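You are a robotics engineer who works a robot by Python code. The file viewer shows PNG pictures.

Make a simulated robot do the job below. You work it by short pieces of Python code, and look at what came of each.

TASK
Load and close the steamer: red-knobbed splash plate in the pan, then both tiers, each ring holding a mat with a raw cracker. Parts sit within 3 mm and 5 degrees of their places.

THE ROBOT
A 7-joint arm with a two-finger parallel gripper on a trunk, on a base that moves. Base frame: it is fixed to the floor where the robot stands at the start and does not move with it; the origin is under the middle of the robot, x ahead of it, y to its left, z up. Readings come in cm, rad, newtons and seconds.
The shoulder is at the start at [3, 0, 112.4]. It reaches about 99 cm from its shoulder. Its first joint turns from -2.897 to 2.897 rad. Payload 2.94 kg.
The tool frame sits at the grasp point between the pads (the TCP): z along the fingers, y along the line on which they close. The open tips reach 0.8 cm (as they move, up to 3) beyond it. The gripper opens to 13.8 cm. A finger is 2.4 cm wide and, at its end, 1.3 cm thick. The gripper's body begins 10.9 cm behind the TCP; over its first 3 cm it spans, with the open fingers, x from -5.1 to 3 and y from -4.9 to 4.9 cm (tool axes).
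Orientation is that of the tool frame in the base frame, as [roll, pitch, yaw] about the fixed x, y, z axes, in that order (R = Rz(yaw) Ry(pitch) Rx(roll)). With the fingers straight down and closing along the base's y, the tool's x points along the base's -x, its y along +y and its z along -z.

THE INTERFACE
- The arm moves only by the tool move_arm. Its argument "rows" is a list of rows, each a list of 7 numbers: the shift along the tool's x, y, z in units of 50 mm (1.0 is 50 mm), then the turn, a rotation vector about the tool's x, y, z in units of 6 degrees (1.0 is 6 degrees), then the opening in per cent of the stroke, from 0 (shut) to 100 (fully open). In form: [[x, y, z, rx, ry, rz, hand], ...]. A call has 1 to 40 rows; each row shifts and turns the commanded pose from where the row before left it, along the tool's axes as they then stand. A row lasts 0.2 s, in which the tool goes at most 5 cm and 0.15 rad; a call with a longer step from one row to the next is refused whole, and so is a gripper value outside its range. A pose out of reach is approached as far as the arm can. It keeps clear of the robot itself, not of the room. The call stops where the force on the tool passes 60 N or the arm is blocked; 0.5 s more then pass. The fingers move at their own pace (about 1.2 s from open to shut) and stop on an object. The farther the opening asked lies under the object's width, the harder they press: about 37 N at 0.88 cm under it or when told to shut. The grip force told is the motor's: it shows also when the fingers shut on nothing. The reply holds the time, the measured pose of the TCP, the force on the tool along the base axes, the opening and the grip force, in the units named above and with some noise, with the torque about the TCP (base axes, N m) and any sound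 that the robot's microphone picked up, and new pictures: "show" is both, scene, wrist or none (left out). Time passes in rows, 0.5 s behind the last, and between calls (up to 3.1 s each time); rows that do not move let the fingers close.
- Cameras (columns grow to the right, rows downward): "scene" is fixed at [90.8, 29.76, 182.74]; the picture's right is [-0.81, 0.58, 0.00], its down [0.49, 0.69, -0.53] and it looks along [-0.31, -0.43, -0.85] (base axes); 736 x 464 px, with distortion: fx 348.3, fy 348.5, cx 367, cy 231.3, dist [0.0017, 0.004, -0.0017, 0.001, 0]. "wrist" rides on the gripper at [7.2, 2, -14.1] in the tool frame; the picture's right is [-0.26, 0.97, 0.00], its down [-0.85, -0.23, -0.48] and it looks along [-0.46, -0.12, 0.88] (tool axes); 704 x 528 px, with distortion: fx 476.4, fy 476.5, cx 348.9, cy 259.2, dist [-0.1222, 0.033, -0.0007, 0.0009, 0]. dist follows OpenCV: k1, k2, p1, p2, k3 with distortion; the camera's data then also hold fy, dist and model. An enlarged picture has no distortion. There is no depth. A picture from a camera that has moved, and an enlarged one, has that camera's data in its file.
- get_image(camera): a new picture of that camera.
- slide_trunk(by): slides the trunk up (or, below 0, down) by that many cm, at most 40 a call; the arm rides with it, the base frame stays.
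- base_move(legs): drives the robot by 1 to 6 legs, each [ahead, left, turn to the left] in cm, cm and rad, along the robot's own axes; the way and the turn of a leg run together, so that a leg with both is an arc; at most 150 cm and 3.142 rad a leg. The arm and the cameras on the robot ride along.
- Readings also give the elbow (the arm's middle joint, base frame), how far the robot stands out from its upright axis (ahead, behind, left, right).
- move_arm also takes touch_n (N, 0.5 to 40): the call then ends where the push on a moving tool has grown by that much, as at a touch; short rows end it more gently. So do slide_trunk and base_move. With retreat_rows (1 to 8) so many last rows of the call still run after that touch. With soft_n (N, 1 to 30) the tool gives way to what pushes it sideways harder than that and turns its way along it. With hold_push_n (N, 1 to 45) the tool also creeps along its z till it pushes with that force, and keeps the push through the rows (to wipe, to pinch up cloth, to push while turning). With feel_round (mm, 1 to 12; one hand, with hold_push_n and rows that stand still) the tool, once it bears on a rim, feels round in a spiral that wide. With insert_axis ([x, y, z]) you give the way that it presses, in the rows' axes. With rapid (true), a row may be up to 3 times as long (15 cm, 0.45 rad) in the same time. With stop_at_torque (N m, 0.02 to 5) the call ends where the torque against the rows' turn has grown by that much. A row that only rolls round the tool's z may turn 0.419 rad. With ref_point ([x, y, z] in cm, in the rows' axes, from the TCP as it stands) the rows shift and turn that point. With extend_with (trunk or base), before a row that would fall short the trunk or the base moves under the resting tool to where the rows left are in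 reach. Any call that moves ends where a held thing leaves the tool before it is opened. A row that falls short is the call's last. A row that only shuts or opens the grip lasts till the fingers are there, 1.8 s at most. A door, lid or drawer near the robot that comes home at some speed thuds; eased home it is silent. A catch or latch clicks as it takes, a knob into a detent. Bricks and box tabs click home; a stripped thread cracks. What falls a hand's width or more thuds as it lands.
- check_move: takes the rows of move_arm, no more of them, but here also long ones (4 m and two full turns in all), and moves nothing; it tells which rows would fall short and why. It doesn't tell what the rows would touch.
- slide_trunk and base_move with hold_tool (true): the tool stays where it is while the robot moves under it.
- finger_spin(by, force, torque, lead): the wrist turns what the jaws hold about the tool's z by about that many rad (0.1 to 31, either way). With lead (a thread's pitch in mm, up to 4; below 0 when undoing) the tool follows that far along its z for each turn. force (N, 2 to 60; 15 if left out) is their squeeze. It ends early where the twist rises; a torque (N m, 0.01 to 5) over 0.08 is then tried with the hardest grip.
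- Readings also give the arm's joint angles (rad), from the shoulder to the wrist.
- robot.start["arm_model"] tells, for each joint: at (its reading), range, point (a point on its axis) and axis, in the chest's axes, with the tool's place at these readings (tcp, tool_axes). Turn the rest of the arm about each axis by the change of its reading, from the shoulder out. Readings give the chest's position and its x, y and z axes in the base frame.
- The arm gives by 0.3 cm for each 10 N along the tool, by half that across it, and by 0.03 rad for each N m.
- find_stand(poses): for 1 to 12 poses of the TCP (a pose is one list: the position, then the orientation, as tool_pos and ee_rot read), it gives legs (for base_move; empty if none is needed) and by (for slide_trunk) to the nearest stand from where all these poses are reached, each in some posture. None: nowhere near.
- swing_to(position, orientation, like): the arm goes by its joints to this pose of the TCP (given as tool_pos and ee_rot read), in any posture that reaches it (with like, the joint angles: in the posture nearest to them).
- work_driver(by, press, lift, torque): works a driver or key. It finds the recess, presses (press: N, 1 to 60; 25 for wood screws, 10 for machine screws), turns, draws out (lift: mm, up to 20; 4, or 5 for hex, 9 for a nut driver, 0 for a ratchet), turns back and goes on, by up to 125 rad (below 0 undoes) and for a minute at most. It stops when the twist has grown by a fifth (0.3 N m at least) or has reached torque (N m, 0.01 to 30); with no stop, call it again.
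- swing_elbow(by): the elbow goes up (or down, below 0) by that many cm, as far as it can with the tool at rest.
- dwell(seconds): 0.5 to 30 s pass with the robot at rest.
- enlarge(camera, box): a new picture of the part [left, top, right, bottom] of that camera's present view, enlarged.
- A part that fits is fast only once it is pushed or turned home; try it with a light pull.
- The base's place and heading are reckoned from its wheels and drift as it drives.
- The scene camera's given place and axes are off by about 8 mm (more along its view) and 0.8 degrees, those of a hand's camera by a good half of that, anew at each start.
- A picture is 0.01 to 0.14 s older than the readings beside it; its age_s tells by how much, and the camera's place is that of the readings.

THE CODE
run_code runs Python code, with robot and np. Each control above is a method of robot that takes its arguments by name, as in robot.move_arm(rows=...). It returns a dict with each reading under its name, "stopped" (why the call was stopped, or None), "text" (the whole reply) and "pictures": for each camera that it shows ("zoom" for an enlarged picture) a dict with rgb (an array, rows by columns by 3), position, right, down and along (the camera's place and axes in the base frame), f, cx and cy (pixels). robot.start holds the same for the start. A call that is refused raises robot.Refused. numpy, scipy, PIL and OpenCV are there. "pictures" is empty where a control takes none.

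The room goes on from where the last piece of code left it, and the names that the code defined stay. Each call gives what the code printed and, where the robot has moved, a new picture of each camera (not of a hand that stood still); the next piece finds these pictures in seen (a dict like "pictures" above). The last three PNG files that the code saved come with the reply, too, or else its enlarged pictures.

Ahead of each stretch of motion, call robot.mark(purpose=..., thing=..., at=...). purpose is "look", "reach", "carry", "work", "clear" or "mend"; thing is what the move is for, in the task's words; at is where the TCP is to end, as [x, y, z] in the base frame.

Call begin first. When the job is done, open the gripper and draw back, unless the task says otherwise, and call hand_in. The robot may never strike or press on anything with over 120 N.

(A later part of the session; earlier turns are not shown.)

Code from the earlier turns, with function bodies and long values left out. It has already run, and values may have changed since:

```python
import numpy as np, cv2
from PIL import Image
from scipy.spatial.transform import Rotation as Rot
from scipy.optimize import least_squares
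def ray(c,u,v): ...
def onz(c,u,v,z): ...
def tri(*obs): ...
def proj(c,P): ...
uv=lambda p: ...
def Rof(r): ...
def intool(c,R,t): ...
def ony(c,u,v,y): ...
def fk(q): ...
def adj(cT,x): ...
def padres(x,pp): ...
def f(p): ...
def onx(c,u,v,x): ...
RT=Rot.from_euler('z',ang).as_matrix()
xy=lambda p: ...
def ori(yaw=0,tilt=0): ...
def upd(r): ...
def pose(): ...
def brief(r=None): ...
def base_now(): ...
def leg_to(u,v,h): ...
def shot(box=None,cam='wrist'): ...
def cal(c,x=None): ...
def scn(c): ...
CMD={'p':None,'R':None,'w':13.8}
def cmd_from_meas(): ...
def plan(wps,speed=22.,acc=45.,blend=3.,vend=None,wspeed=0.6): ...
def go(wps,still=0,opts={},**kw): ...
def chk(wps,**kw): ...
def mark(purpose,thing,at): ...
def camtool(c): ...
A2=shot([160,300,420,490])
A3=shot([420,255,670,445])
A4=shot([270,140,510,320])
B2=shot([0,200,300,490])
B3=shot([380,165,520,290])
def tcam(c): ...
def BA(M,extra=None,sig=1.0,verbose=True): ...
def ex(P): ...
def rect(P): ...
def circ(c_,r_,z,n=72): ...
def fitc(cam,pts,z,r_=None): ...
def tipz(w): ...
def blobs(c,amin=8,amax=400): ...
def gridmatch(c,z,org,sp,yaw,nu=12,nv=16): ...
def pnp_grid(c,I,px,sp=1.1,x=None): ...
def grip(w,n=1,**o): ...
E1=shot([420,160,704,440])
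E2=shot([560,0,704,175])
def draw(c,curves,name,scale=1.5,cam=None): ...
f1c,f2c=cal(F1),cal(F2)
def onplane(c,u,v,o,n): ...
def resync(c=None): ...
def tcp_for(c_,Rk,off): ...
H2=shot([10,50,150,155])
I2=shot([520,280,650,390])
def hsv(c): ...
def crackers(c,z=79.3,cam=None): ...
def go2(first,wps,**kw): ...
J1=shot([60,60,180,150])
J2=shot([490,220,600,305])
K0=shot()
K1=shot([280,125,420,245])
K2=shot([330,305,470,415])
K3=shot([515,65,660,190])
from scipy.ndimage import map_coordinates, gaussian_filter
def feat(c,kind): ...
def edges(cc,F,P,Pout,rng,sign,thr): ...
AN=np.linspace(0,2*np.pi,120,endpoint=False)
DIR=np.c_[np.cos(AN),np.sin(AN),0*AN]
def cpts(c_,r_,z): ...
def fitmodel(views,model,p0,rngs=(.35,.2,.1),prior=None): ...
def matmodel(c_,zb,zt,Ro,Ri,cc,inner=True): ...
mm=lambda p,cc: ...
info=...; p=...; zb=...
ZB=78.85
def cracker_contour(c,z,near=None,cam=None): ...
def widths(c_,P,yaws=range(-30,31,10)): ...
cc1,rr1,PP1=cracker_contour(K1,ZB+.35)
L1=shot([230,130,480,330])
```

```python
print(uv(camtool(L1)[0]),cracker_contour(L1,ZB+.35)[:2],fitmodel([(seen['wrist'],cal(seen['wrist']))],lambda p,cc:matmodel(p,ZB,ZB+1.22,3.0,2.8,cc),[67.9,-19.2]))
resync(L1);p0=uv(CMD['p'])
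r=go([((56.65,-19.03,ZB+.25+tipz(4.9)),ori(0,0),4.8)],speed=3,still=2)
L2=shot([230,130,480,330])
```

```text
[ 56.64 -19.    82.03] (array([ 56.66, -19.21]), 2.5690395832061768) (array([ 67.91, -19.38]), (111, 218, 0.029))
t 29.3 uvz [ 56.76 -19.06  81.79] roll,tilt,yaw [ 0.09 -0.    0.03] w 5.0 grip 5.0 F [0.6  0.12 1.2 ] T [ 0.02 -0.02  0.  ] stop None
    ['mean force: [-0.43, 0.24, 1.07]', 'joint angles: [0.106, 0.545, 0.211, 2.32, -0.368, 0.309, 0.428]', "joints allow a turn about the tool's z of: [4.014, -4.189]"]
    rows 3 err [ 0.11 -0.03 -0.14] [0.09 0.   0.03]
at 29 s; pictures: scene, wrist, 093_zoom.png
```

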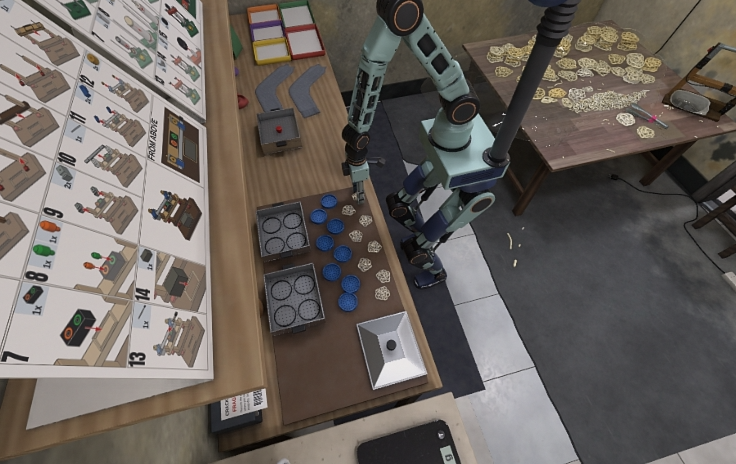

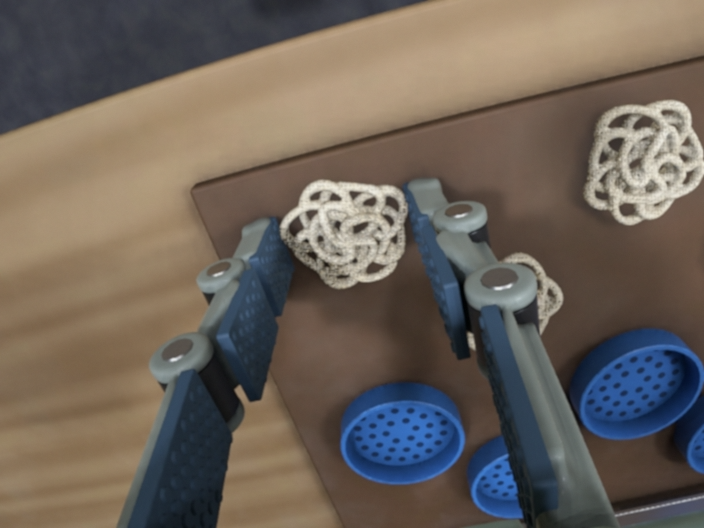

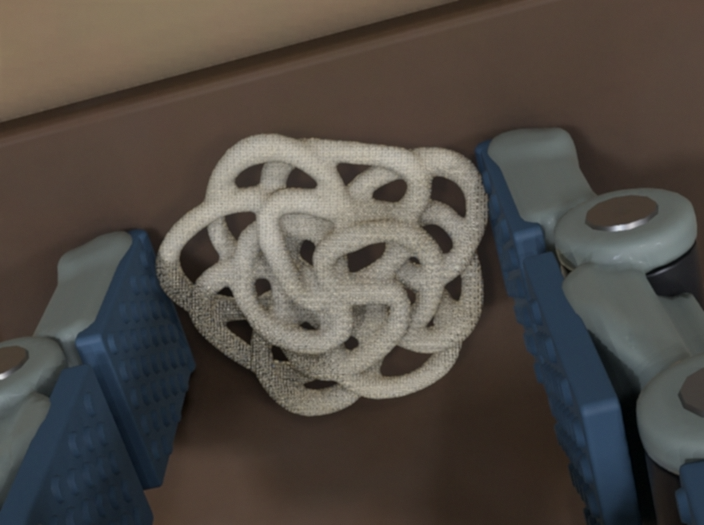

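```python
def boxof(c,cen,r_,z0,z1=None,pad=8):
    cc=cal(c);q=proj(cc,np.r_[cpts(cen,r_,z0),cpts(cen,r_,z0 if z1 is None else z1)]);a_=np.maximum(q.min(0)-pad,0);b_=np.minimum(q.max(0)+pad,[704,528])
    return [a_[0],a_[1],b_[0],b_[1]]
def findmat(cen,zb=ZB,full=None,save=None):
    full=full or shot();z=shot(boxof(full,cen,3.5,zb,zb+1.2))
    p,info=fitmodel([(z,cal(z))],lambda p,cc:matmodel(p,zb,zb+1.22,3.0,2.8,cc),cen[:2],rngs=(.5,.25,.1))
    if save: draw(z,[m[0][m[2]] for m in matmodel(p,zb,zb+1.22,3.0,2.8,cal(z))],save,1)
    return p,info,z
def findcr(cen,z,full=None,save=None):
    full=full or shot();c=shot(boxof(full,cen,3.0,z));c_,r_,P=cracker_contour(c,z)
    m=cv2.moments(cv2.convexHull(P));g=np.array([m['m10'],m['m01']])/m['m00']
    if save: draw(c,[np.c_[P,np.full(len(P),z)],cpts(c_,r_,z)],save,1)
    return c_,g,r_,P
def tnow(c): return uv(camtool(c)[0])
def cmd(): return uv(CMD['p'])
full=shot();t=tnow(full)
m1,info,_=findmat((67.9,-19.2),full=full);c_,g,r_,P=findcr(t,ZB+.35,full)
print(t,m1,info,c_,g,r_)
d=m1-(c_+g)/2;OFF=(c_+g)/2-t[:2];print(d,OFF,'tips',ony(tcam(L2),146,231,-2.5),ony(tcam(L2),477,148,2.5))
p0=cmd();mark('carry','raw cracker',p0+[*d,1.2])
r=go([(p0+[0,0,3.5],None,None),(p0+[*d,3.5],None,None),(p0+[*d,1.55],None,None)],speed=16,blend=2.2)
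full=shot();t=tnow(full)
m1b,info,_=findmat(m1,full=full,save='m.png');c_,g,r_,P=findcr(t,t[2]-2.65,full,save='c.png');print(t,m1b,info,c_,g,r_)
```

```text
[ 56.61 -18.99  81.88] [ 67.97 -19.24] (205, 218, 0.013) [ 56.71 -18.94] [ 56.78 -18.96] 2.552062749862671
[11.23 -0.29] [0.13 0.04] tips [ 1.06 -2.5   3.07] [1.07 2.5  2.96]
t 31.4 uvz [ 67.9  -19.19  83.46] roll,tilt,yaw [-0.03 -0.11  0.03] w 5.0 grip 5.2 F [0.37 0.14 0.5 ] T [ 0.02 -0.02 -0.01] stop None
    ['joint angles: [0.176, 0.679, 0.288, 1.944, -0.339, 0.569, 0.34]', "joints allow a turn about the tool's z of: [3.84, -4.014]"]
    rows 8 err [ 0.03  0.13 -0.02] [-0.03  0.11  0.03]
[ 67.85 -19.33  83.47] [ 67.99 -19.26] (145, 163, 0.008) [ 67.88 -19.29] [ 67.97 -19.28] 2.5241475105285645
at 31 s; pictures: scene, wrist, m.png, c.png
```

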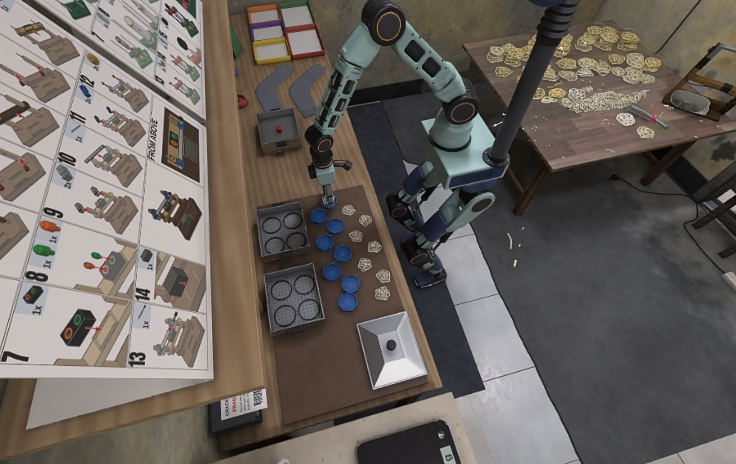

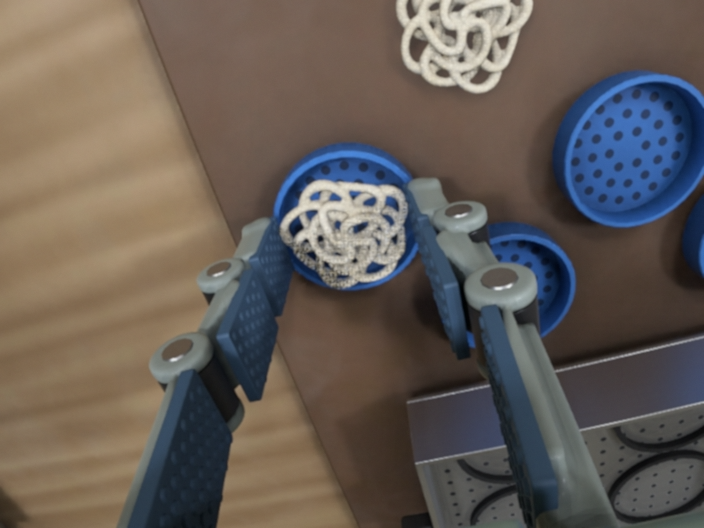

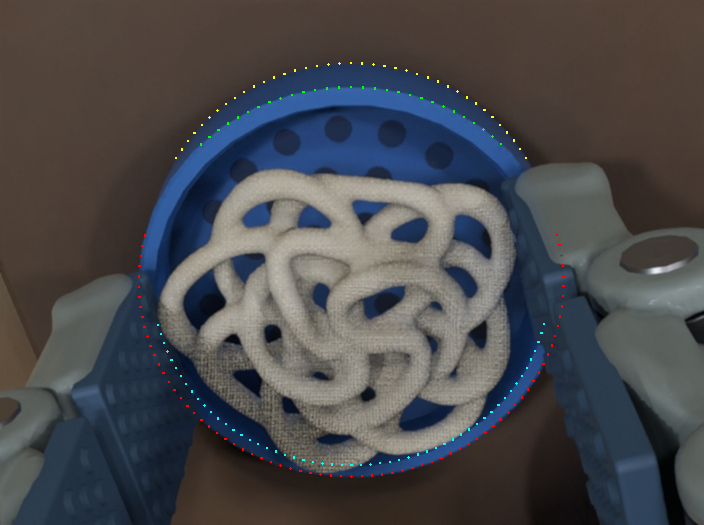

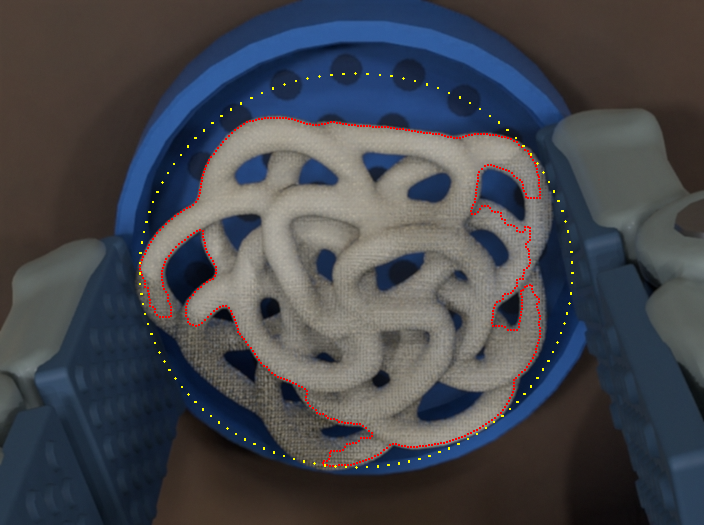

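```python
def tipz(w): return 3.08-9+np.sqrt(81-(w/2-1)**2)
p0=cmd()
rows,p,R,w=plan([(p0+[0,0.02,-0.3],None,None)],speed=3);rows+=[[0,0,0,0,0,0,6.9/13.8*100]]
r=upd(robot.move_arm(rows=rows));CMD['p']=p;CMD['w']=6.9;brief(r)
M0=shot();M1=shot([250,130,450,310])
def ringmodel(c_,zf,zt,Ro,Ri,cc,rim=None):
    P=cpts(c_,Ro,zt);d=cc['position']-P;fac=(DIR*d).sum(1)/np.linalg.norm(d,axis=1)
    out=[(P,P+.1*DIR,fac<-.03,'gray',1,1.5),(cpts(c_,Ro,zf),cpts(c_,Ro+.1,zf),fac>.03,'gray',1,1.5),
         (cpts(c_,Ri,zt),cpts(c_,Ri+.1,zt),fac>.03,'gray',-1,1.5),(cpts(c_,Ri,zf),cpts(c_,Ri+.1,zf),fac<-.03,'gray',-1,1.5)]
    return out
rm=lambda p,cc:ringmodel(p[:2],p[2],p[3],p[4],p[5],cc)
p,info=fitmodel([(A3,cal(A3)),(B2,cal(B2))],rm,[89.9,11.85,80,80.35,3.4,3.15],rngs=(.3,.15,.1,.07));print(np.round(p,3).tolist(),info)
draw(B2,[m[0][m[2]] for m in rm(p,cal(B2))],'r.png')
p,info=fitmodel([(A2,cal(A2)),(E1,cal(E1))],rm,[89.9,-4.9,80,80.35,3.4,3.15],rngs=(.4,.2,.1,.07));print(np.round(p,3).tolist(),info)
Image.fromarray(M1['rgb']).save('m1.png')
```

```text
t 32.0 uvz [ 67.87 -19.19  83.28] roll,tilt,yaw [-0.03 -0.11  0.03] w 6.89 grip 0.0 F [-0.12 -0.26 -0.7 ] T [ 0.01 -0.01  0.  ] stop None
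    ['joint angles: [0.171, 0.686, 0.284, 1.943, -0.342, 0.562, 0.346]', "joints allow a turn about the tool's z of: [3.84, -4.014]"]
[90.019, 11.848, 80.045, 80.426, 3.392, 3.098] (246, 309, 0.008)
[90.182, -5.076, 79.922, 80.305, 3.4, 3.112] (273, 432, 0.017)
at 32 s; pictures: scene, wrist, r.png, m1.png
```

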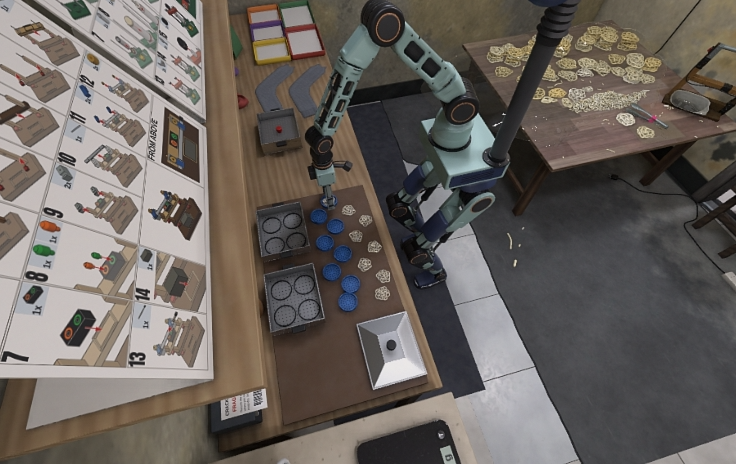

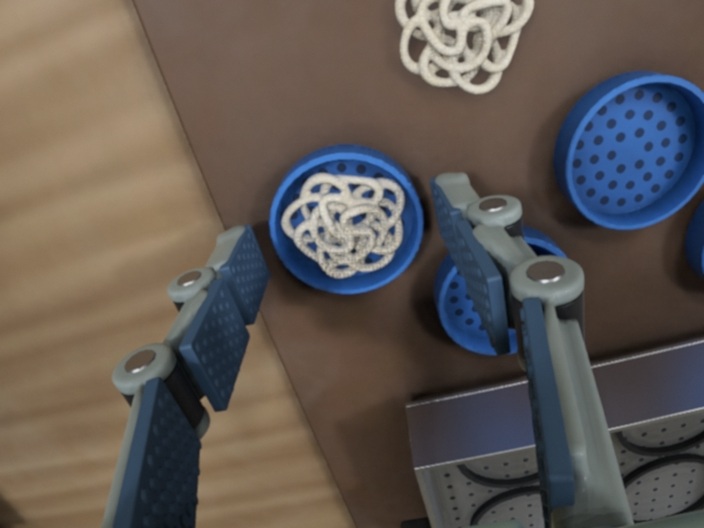

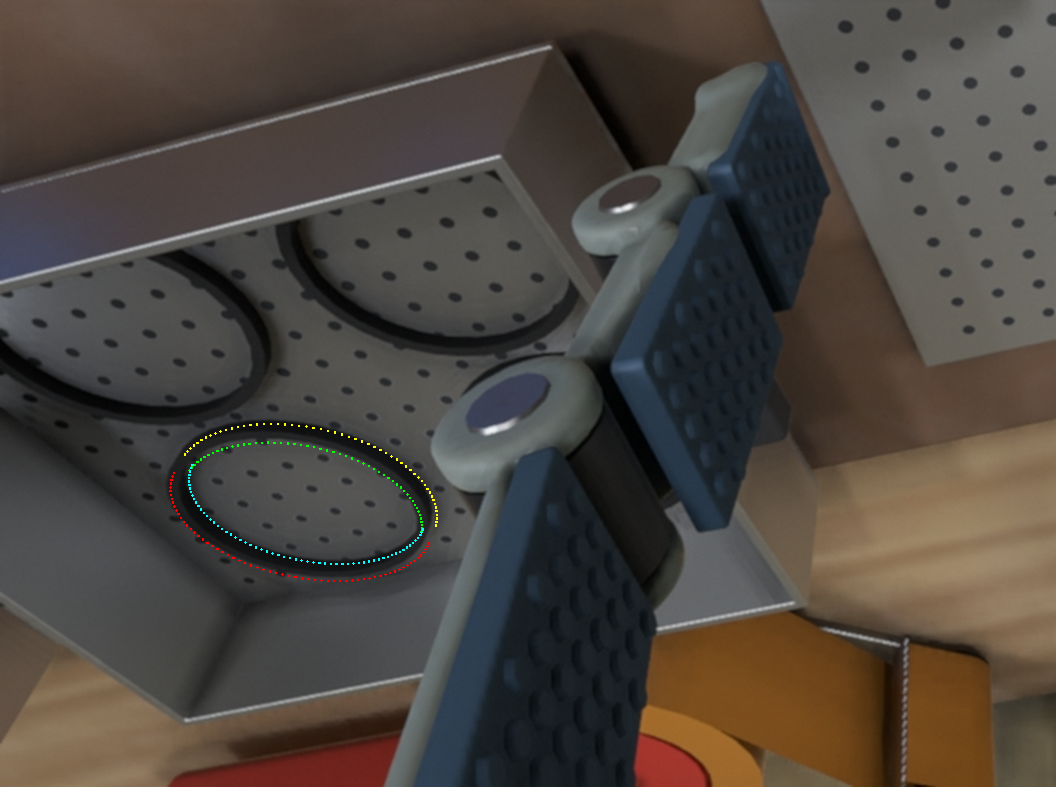

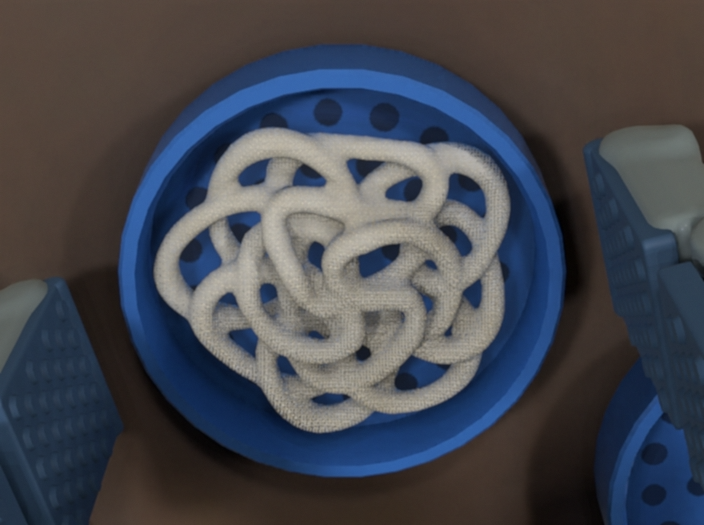

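```python
TG=dict(a=3.8,b=4.4,hu=7.85,hv=9.35,hr=3.6,Ro=3.4,Ri=3.11,rh=.39)
def R2(deg): return Rot.from_euler('z',deg,degrees=True).as_matrix()
def ringc(tp,i,G=None):
    G=G or TG;su,sv=[(1,-1),(1,1),(-1,-1),(-1,1)][i];return np.array([tp[0],tp[1]])+R2(tp[2])[:2,:2]@[su*G['a'],sv*G['b']]
def fingers_hide(P,c,cc,w):
    t,R=camtool(c);t=uv(t);R=RT.T@R;o=R.T@(cc['position']-t);Q=(P-t)@R;hid=np.zeros(len(P),bool);tz=tipz(w)
    for s_ in np.linspace(0.15,1,70):
        X=o+(Q-o)*s_;ay=np.abs(X[:,1])-w/2;dz=tz-X[:,2]
        hid|=(np.abs(X[:,0])<np.where(dz<2.4,1.35,1.7))&(dz>-.1)&(ay>-.15-np.clip(dz-7,0,9)*.3)&(ay<np.where(dz<2.4,1.45,2.7))
    return hid
def cyl_hide(P,cc,cen,r_,z0,z1):
    o=cc['position'];hid=np.zeros(len(P),bool)
    for z in np.linspace(z0,z1,4):
        s_=(z-o[2])/(P[:,2]-o[2]);X=o[:2]+(P[:,:2]-o[:2])*s_[:,None];hid|=(s_<1.001)&(np.linalg.norm(X-cen,axis=1)<r_)
    return hid
def tiermodel(p,cc,G,c=None,w=None,occ=(),rings=range(4),rim=True):
    zf=p[3];out=[];Rz=R2(p[2]);o=cc['position']
    for i in rings:
        for P,Po,m,k,sg,th in ringmodel(ringc(p,i,G),zf,zf+G['rh'],G['Ro'],G['Ri'],cc):
            X=(o+(P-o)*((zf+G['hr']-o[2])/(P[:,2]-o[2]))[:,None]-[p[0],p[1],0])@Rz
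            out.append([P,Po,m&(np.abs(X[:,0])<G['hu']-.4)&(np.abs(X[:,1])<G['hv']-.4),k,sg,th])
    for e in out:
        if c is not None and w: e[2]=e[2]&~fingers_hide(e[0],c,cc,w)
        for oc in occ: e[2]=e[2]&~cyl_hide(e[0],cc,*oc)
    return out
def fitG(views,p0):
    def mod(p,cc): return tiermodel(p,cc,dict(TG,a=p[4],b=p[5],Ro=p[6],Ri=p[7],rh=p[8]))
    return fitmodel([(c_,cal(c_)) for c_ in views],mod,[*p0,3.8,4.4,3.4,3.11,.39],rngs=(.35,.2,.1))
pA,info=fitG([A2,E1],[86.3,-9.45,-.5,80]);print(np.round(pA,3).tolist(),info)
pB,info=fitG([A3,B2],[86.2,16.2,-.5,80]);print(np.round(pB,3).tolist(),info)
draw(A2,[m[0][m[2]] for m in tiermodel(pA,cal(A2),dict(TG,a=pA[4],b=pA[5]))],'t.png')
print('cracker in mat',findmat(m1,full=M0)[:2],cracker_contour(M1,ZB+.6)[:2])
chk([((80,-15,88.5),None,None),((90,-13.9,88.5),None,None),((90,-13.9,83.4),None,None),((90,-5.2,83.4),None,None),((90,-5.2,88.5),None,None)])
```

```text
[86.338, -9.362, -0.234, 79.936, 3.72, 4.302, 3.39, 3.099, 0.383] (809, 1122, 0.011)
[86.323, 16.16, -0.149, 80.044, 3.715, 4.307, 3.394, 3.1, 0.381] (739, 888, 0.01)
cracker in mat (array([ 67.96, -19.16]), (176, 176, 0.006)) (array([ 68.01, -19.21]), 2.5258188247680664)
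15 every row is in reach
at 32 s; pictures: scene, wrist, t.png
```

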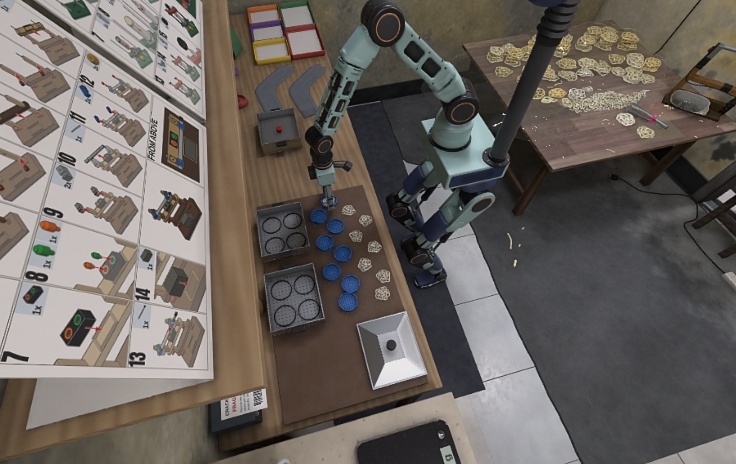

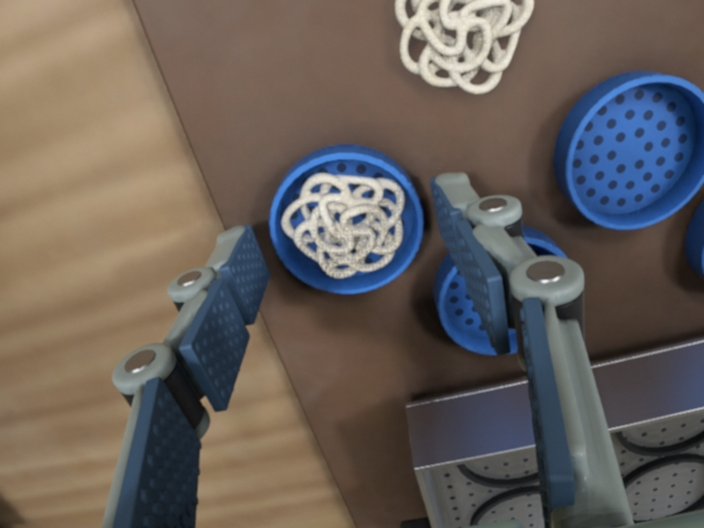

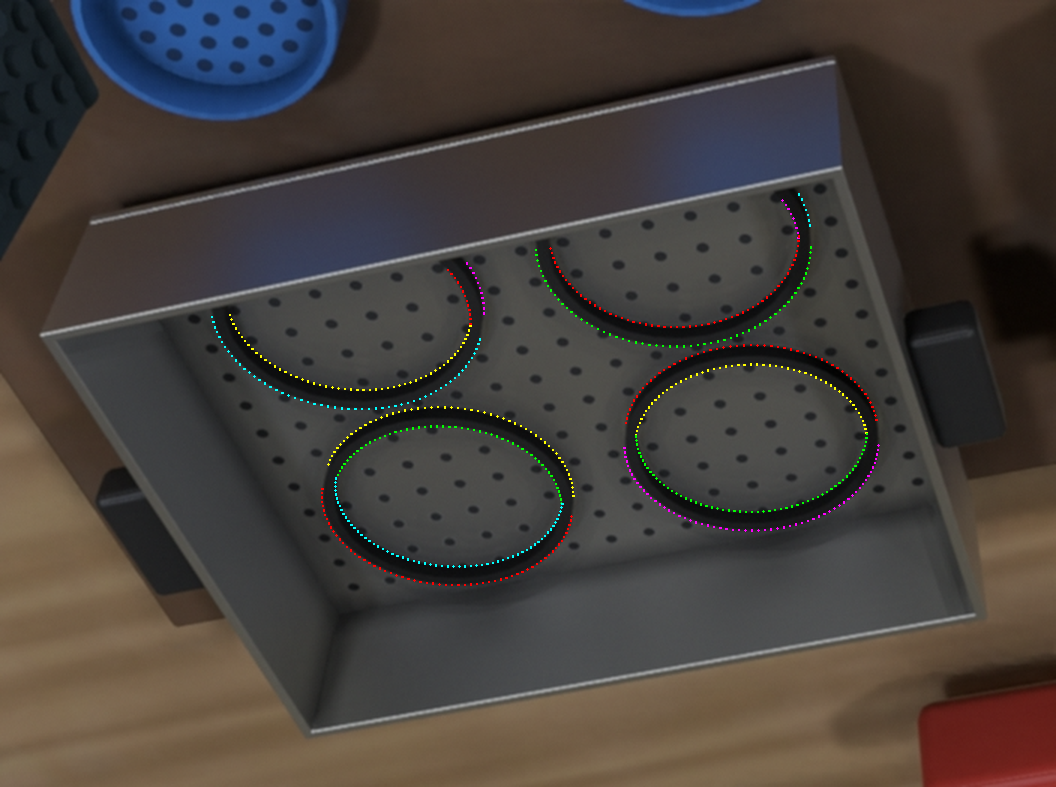

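```python
TG.update(a=3.71,b=4.3,Ro=3.395,Ri=3.1,rh=.385)
s=least_squares(lambda q:np.r_[proj(tcam(B2),[q[0],-3.01-q[1],q[2]])[0]-[421,130],proj(tcam(B3),[q[0],3.01+q[1],q[2]])[0]-[463,178]],[1.3,1.2,-.5]);print('cap',s.x,s.fun)
print('disc outline',[onx(tcam(B3),*p,s.x[0]-.2)-[0,3.01,tipz(6)] for p in [(352,210),(400,160),(480,139),(550,152),(583,195),(560,240),(480,268)]])
print('tip outline',[onx(tcam(B3),*p,1.0)-[0,3.01,tipz(6)] for p in [(350,47),(372,70),(380,100),(412,150)]])
t=tnow(M0);p0=cmd();d=np.r_[np.array([67.96,-19.16])-t[:2],ZB+.6+tipz(6)-(t[2]+pose()[0][2])/2];print(t,d)
mark('reach','mat with raw cracker',p0+d)
rows,p,R,w=plan([(p0+d,None,None)],speed=5);rows+=[[0,0,0,0,0,0,5.7/13.8*100]]
r=upd(robot.move_arm(rows=rows));CMD['p']=p;CMD['w']=5.7;brief(r)
N0=shot();t=tnow(N0);pm,info,zz=findmat(m1,full=N0,save='m.png');print(t,pm,info)
tp,info=fitmodel([(N0,cal(N0))],lambda p,cc:tiermodel([p[0],p[1],-.25,80],cc,TG,N0,6),[86.2,-9.6],rngs=(.4,.2,.1));print(tp,info)
```

```text
cap [ 1.23  1.38 -0.72] [ 0.03  0.14 -0.01 -0.05]
disc outline [array([ 1.03,  0.61, -3.23]), array([ 1.03,  1.11, -2.57]), array([ 1.03,  1.73, -2.55]), array([ 1.03,  2.11, -3.08]), array([ 1.03,  2.11, -3.89]), array([ 1.03,  1.78, -4.47]), array([ 1.03,  1.21, -4.6 ])]
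tip outline [array([1.  , 1.25, 0.12]), array([ 1.  ,  1.31, -0.54]), array([ 1.  ,  1.24, -1.23]), array([ 1.  ,  1.25, -2.37])]
[ 67.87 -19.14  83.1 ] [ 0.09 -0.02 -0.88]
t 33.2 uvz [ 67.99 -19.28  82.45] roll,tilt,yaw [-0.03 -0.11  0.03] w 6.02 grip 9.0 F [0.02 0.22 0.5 ] T [ 0.   -0.03 -0.01] stop None
    ['joint angles: [0.168, 0.702, 0.276, 1.941, -0.347, 0.548, 0.346]', "joints allow a turn about the tool's z of: [3.84, -4.014]"]
[ 67.93 -19.32  82.48] [ 68.07 -19.34] (146, 170, 0.016)
numpy/_core/fromnumeric.py:3860: RuntimeWarning: Mean of empty slice.
  return _methods._mean(a, axis=axis, dtype=dtype,
numpy/_core/_methods.py:144: RuntimeWarning: invalid value encountered in scalar divide
  ret = ret.dtype.type(ret / rcount)
[86.2 -9.6] (0, 0, nan)
at 33 s; pictures: scene, wrist, m.png
```

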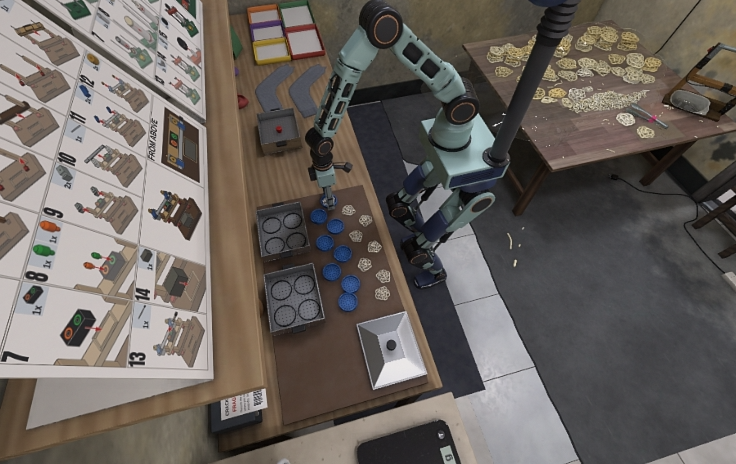

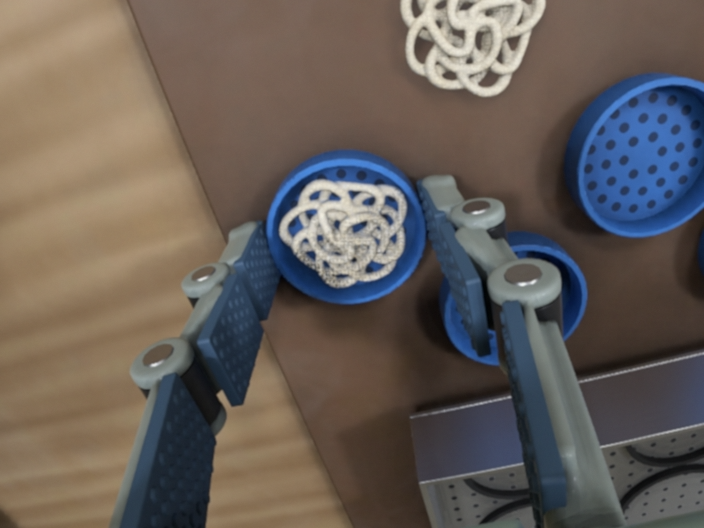

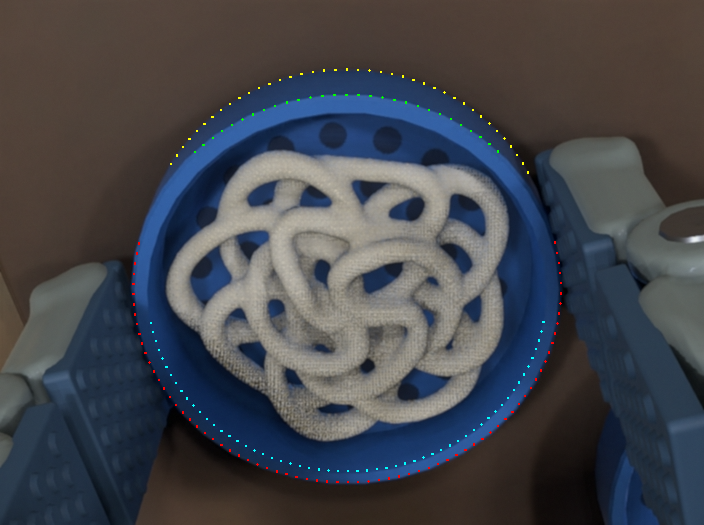

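```python
def held_mat(full,guess_z=None):
    t=tnow(full);zb=t[2]-3.6 if guess_z is None else guess_z;z=shot(boxof(full,t,3.5,zb,zb+1.2));cc=cal(z)
    def mod(p,cc_): return [(a,b,m&~fingers_hide(a,z,cc_,6.2),k,s_,th) for a,b,m,k,s_,th in matmodel(p[:2],p[2],p[2]+1.22,2.995,2.795,cc_)]
    p,info=fitmodel([(z,cc)],mod,[t[0],t[1],zb],rngs=(.4,.2,.1));return p,info,z
pm,info,_=held_mat(N0);t,R=camtool(N0);MO=R.T@(xy(pm)-t);print(pm,info,MO)
TA=np.array([86.2,-9.5,-.25,80.0])
Rk=ori(35,0);rc=ringc(TA,0);tg=tcp_for((*rc,80.7),Rk,MO);print(tg)
resync(N0);p0=cmd();mark('carry','mat with raw cracker',tg-[0,0,.65])
r=go([(np.r_[p0[:2],88.6],None,None),(np.r_[tg[:2],88.6],Rk,None),(tg,None,None)],blend=[4.5,1.6],vend=7,speed=20)
O0=shot();O1=shot([200,80,560,350])
```

```text
[ 68.02 -19.34  78.99] (157, 159, 0.005) [-0.1  -0.01  3.49]
[ 89.81 -13.87  84.19]
t 36.2 uvz [ 89.77 -13.77  84.04] roll,tilt,yaw [ 0.15 -0.   35.1 ] w 6.02 grip 9.4 F [ 0.7  -0.16 -0.1 ] T [ 0.01 -0.01 -0.02] stop None
    ['joint angles: [0.04, 1.216, 0.412, 0.817, -0.417, 1.169, -0.328]', "joints allow a turn about the tool's z of: [3.665, -2.793]"]
    rows 13 err [-0.04  0.1  -0.15] [0.12 0.09 0.1 ]
at 36 s; pictures: scene, wrist, 114_zoom.png, 117_zoom.png
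```

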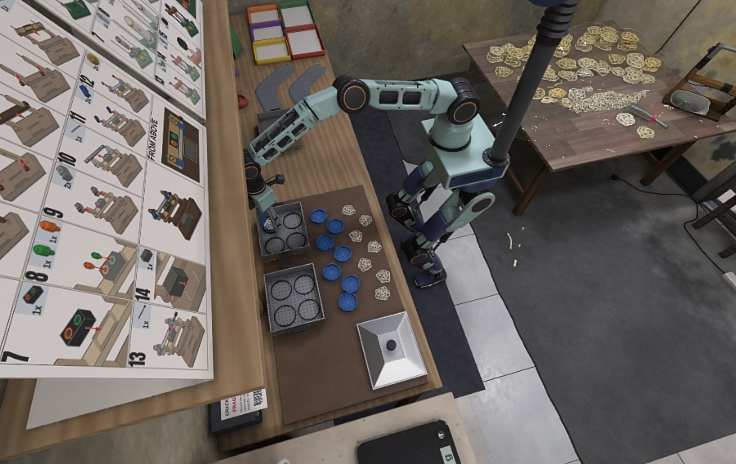

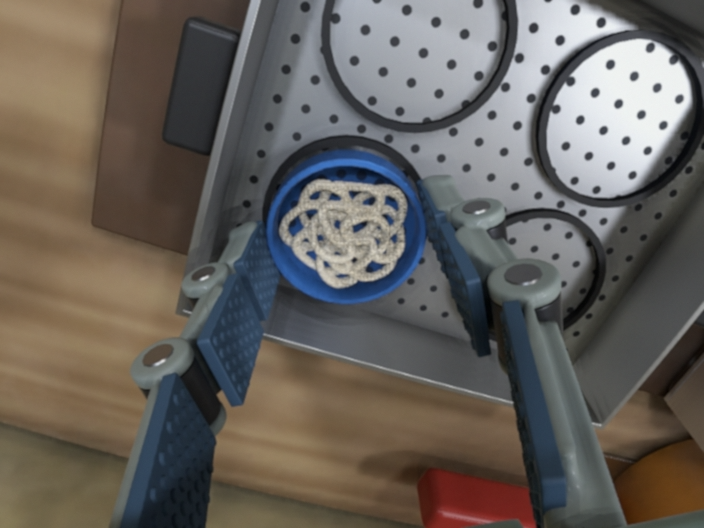

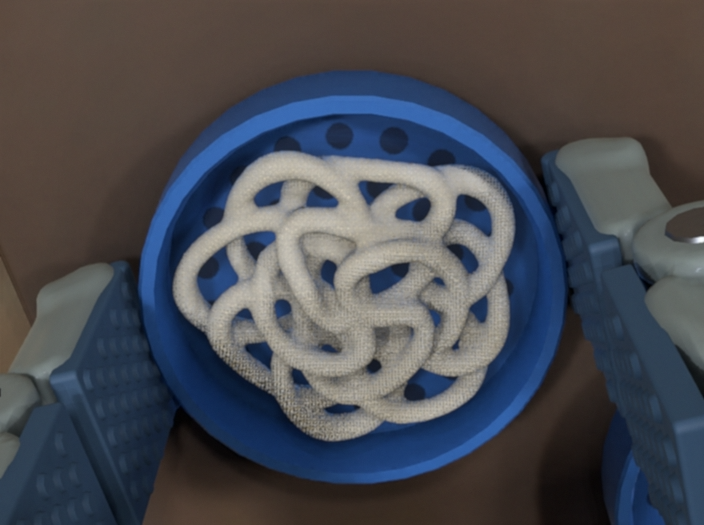

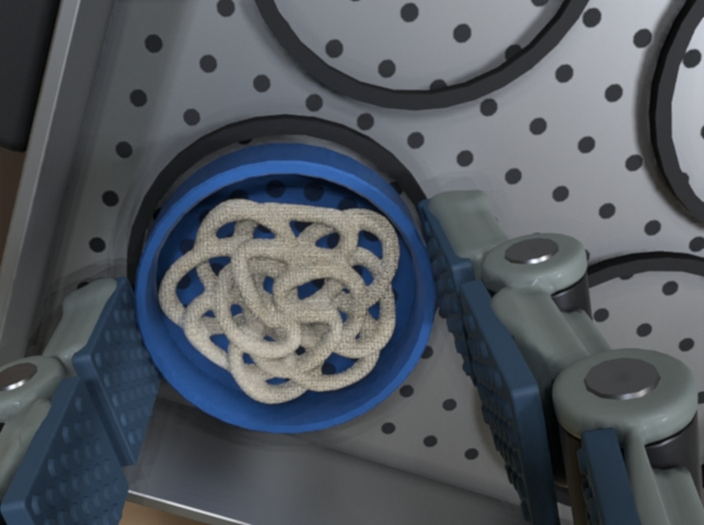

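```python
def ring_offset(TT,i,full,others=(),save='t.png',free_yaw=True):
    pm,im,zz=held_mat(full);occ=[(pm[:2],3.15,pm[2],pm[2]+1.25)]+[(ringc(TT,j),3.15,80,81.3) for j in others]
    z=shot(boxof(full,ringc(TT,i),4.6,80,81));views=[(full,cal(full)),(z,cal(z))];pics={id(cc):c_ for c_,cc in views}
    mod=lambda p,cc:tiermodel(p,cc,TG,pics[id(cc)],6.1,occ)
    tp,it=fitmodel(views,mod,TT,rngs=(.35,.2,.1),prior=lambda q:np.array([(q[2]-TT[2])*.03,(q[3]-TT[3])*.1]))
    mod1=lambda p,cc:tiermodel([p[0],p[1],tp[2],tp[3]],cc,TG,z,6.1,occ,rings=[i])
    t1,i1=fitmodel([views[1]],mod1,tp[:2],rngs=(.15,.08))
    if save: draw(z,[m[0][m[2]] for m in mod(tp,views[1][1])]+[cpts(pm,2.995,pm[2]+1.22)],save,1)
    d_all=ringc(tp,i)-pm[:2];d_one=ringc([*t1,tp[2]],i)-pm[:2]
    print('mat',np.round(pm,2),im,'tier',np.round(tp,2),it,'offset all',d_all,'own ring',d_one,i1,'height over floor %.2f'%(pm[2]-tp[3]))
    return tp,pm,d_all,d_one
tp,pm,da,d1=ring_offset(TA,0,O0)
o0=cal(O0);print('rim',[onz(o0,*p,tp[3]+3.62) for p in [(176,313),(603,425)]],ringc(tp,0))
```

```text
mat [ 89.71 -13.64  80.58] (168, 168, 0.006) tier [86.03 -9.33 -0.13 79.9 ] (478, 511, 0.008) offset all [0.02 0.01] own ring [0.02 0.02] (54, 54, 0.004) height over floor 0.68
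rim [array([ 93.97, -18.81,  83.52]), array([93.84,  0.11, 83.52])] [ 89.73 -13.63]
at 36 s; pictures: t.png
```

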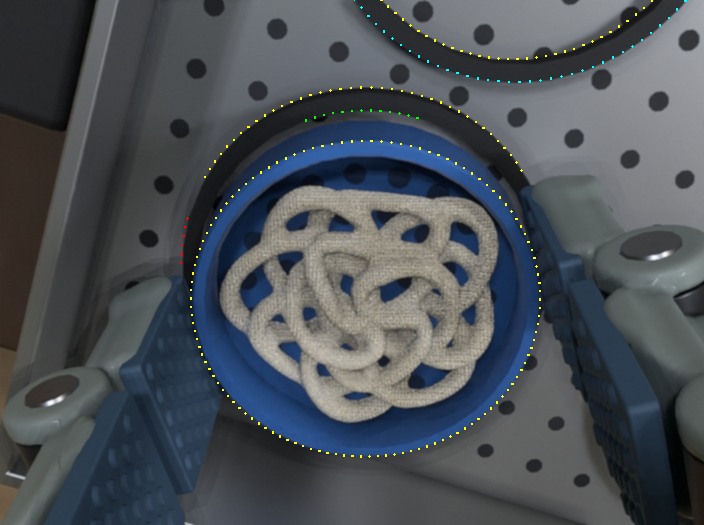

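```python
TA=np.array([86.1,-9.4,-.2,79.95])
p0=cmd();r=go([(p0+[0.02,0.01,-.66],None,None)],speed=2,opts=dict(touch_n=3))
O2=shot();tp,pm,da,d1=ring_offset(TA,0,O2)
```

```text
t 37.4 uvz [ 89.88 -13.7   83.57] roll,tilt,yaw [ 0.15  0.11 35.1 ] w 6.02 grip 8.9 F [-0.72 -0.91  0.1 ] T [-0.01  0.03  0.01] stop stopped in row 2: the force on the tool changed by as much as was asked; the commanded pose now lies on the row's line, as far along as the tool got
    ['joint angles: [0.038, 1.227, 0.408, 0.812, -0.419, 1.162, -0.328]', "joints allow a turn about the tool's z of: [3.665, -2.793]", "stopped in row 2: the force on the tool changed by as much as was asked; the commanded pose now lies on the row's line, as far along as the tool got"]
    rows 2 err [0.06 0.16 0.04] [ 0.19 -0.01  0.1 ]
mat [ 89.82 -13.68  80.01] (162, 166, 0.007) tier [86.05 -9.3  -0.13 79.91] (481, 519, 0.009) offset all [-0.07  0.07] own ring [-0.07  0.08] (53, 55, 0.005) height over floor 0.10
at 37 s; pictures: scene, wrist, t.png
```

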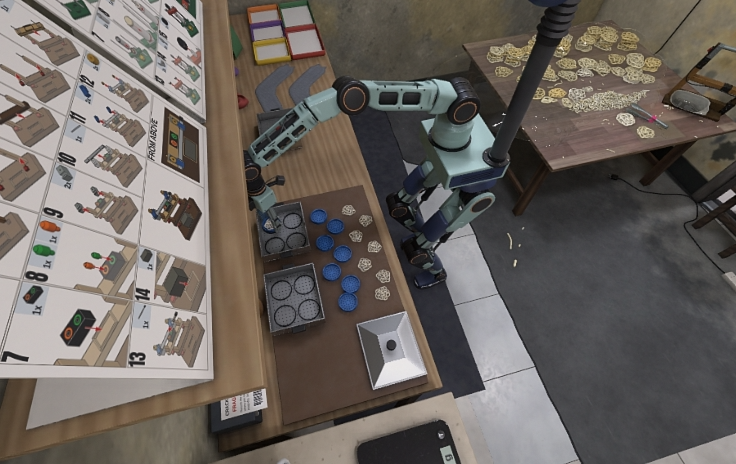

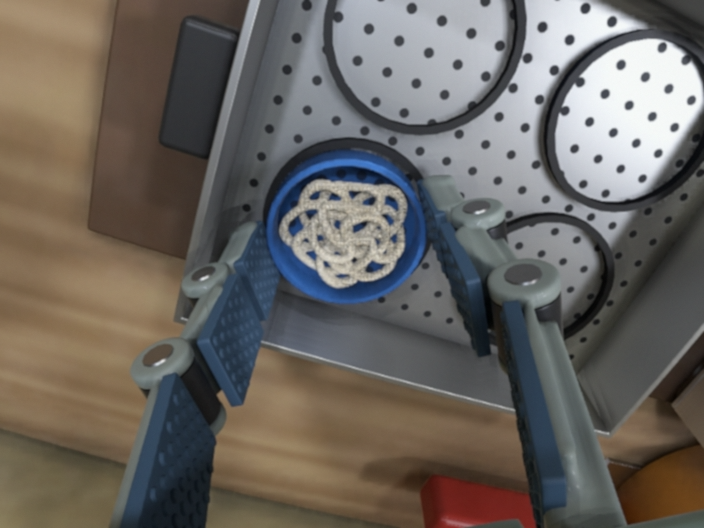

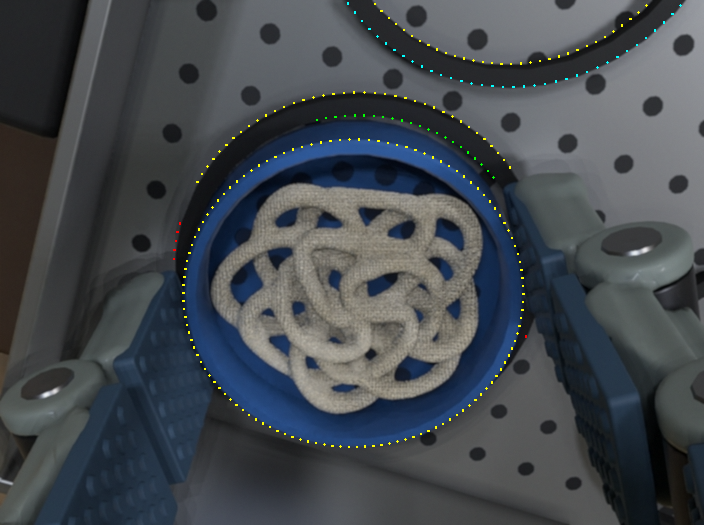

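```python
def soft_sync(c=None,g=.6):
    t,R=pose()
    if c is not None:
        t2,R_=camtool(c);t=(t+t2)/2;R=Rot.from_matrix([R,R_]).mean().as_matrix()
    CMD['p']=CMD['p']+g*(t-CMD['p']);CMD['R']=Rot.from_rotvec(g*Rot.from_matrix(R@CMD['R'].T).as_rotvec()).as_matrix()@CMD['R']
def run(pre,wps,post,opts={},**kw):
    """finger rows, path, finger rows in one call"""
    if pre is not None: CMD['w']=pre
    rows,p,R,w=plan(wps,**kw)
    if pre is not None: rows=[[0,0,0,0,0,0,pre/13.8*100]]+rows
    if post is not None: rows+=[[0,0,0,0,0,0,post/13.8*100]];w=post
    r=upd(robot.move_arm(rows=rows,**opts));CMD['w']=w
    if r['stopped']: cmd_from_meas()
    else: CMD['p'],CMD['R']=p,R
    pm,Rm=pose();print('t',r['time'],'at',uv(pm),'err',uv(pm-p),'w',r['width'],'grip',r['grasp_force'],'F',RT.T@np.array(r['wrist_force']),'q4 %.2f'%r['joint angles'][3],(r['stopped'] or '')[:60],[l for l in r['text'].split('\n') if 'sound' in l or 'heard' in l or 'short' in l])
    return r
def leave_ring(nxt,thing):
    p0=cmd();mark('clear',thing,np.r_[p0[:2],88.2])
    return run(6.4,[(np.r_[p0[:2],88.2],None,None)],None,speed=14)
def to_cracker(cr,yaw=0,from_ring=True):
    p0=cmd();tg=np.r_[cr,82.1];mark('reach','raw cracker',tg)
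    r=run(6.4,[(np.r_[p0[:2],88.4],None,None),(np.r_[tg[:2],88.0],ori(yaw,0),None),(tg,None,None)],None,blend=[1.5,4.0],vend=9,speed=22)
    return r
soft_sync(O2,1)
r=to_cracker((61.8,-13.35))
Q0=shot();t=tnow(Q0);print(t,findcr(t,ZB+.35,Q0,save='c.png')[:3])
```

```text
t 41.0 at [ 61.79 -13.34  82.05] err [-0.01  0.01 -0.05] w 6.45 grip 0.1 F [ 0.05  0.44 -0.1 ] q4 2.13  []
[ 61.88 -13.36  82.1 ] (array([ 61.97, -13.22]), array([ 61.98, -13.39]), 2.597938299179077)
at 41 s; pictures: scene, wrist, c.png
```

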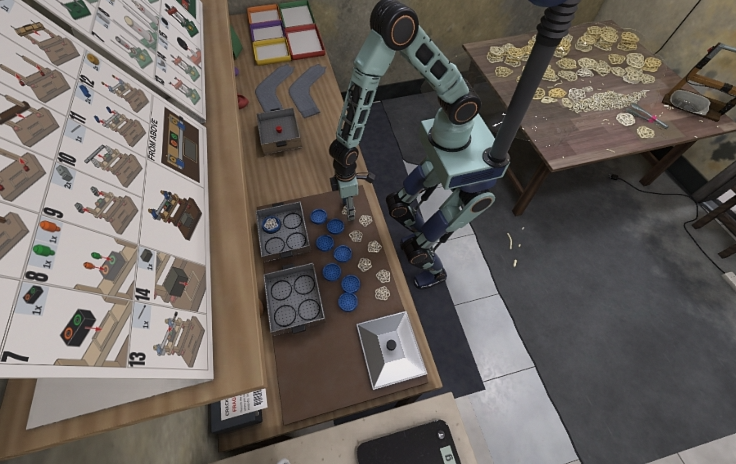

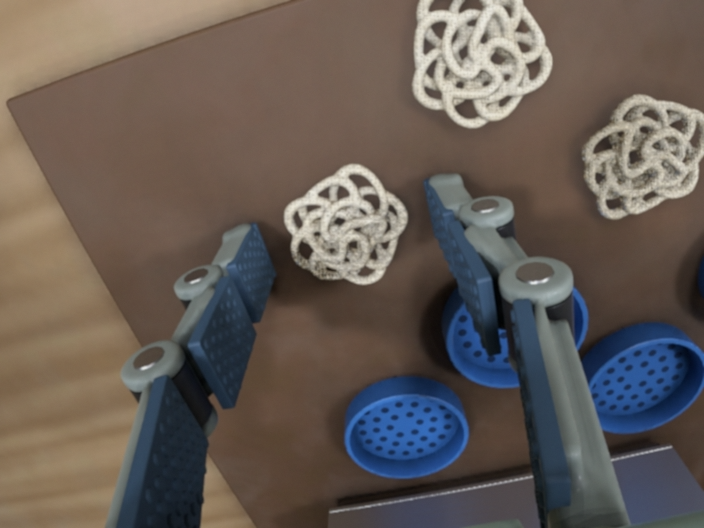

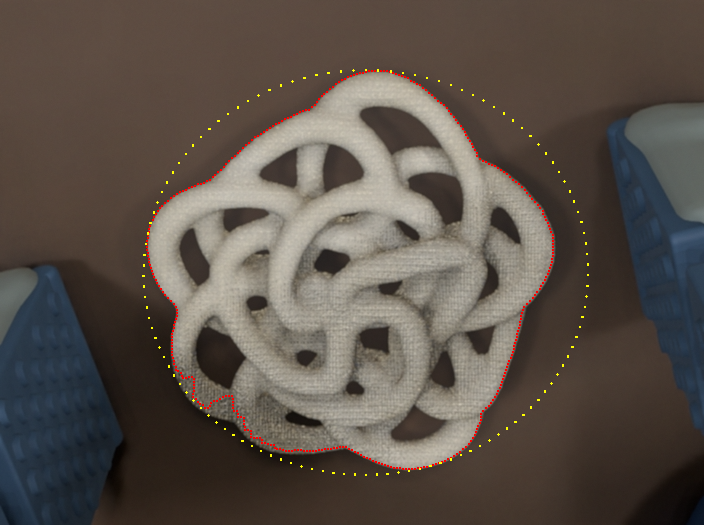

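```python
c_,g,r_,P=findcr(t,ZB+.35,Q0);widths(c_,P,[0])
r=grip(4.76)
Q1=shot();t=tnow(Q1);print(t,findcr(t,ZB+.35,Q1,save='c.png')[:3])
```

```text
yaw 0 w 4.71 mid -0.12  contact x -0.05 0.37
t 41.8 uvz [ 61.78 -13.35  82.04] roll,tilt,yaw [-0.26  0.11 -0.14] w 4.71 grip 0.0 F [ 0.29 -0.21 -0.4 ] T [0.03 0.03 0.01] stop None
    ['mean force: [-0.22, 0.18, -0.28]', 'joint angles: [-0.021, 0.621, 0.223, 2.129, -0.33, 0.422, 0.508]', "joints allow a turn about the tool's z of: [3.84, -4.189]"]
[ 61.85 -13.37  82.09] (array([ 61.98, -13.23]), array([ 61.88, -13.25]), 2.5928444862365723)
at 42 s; pictures: scene, wrist, c.png
```

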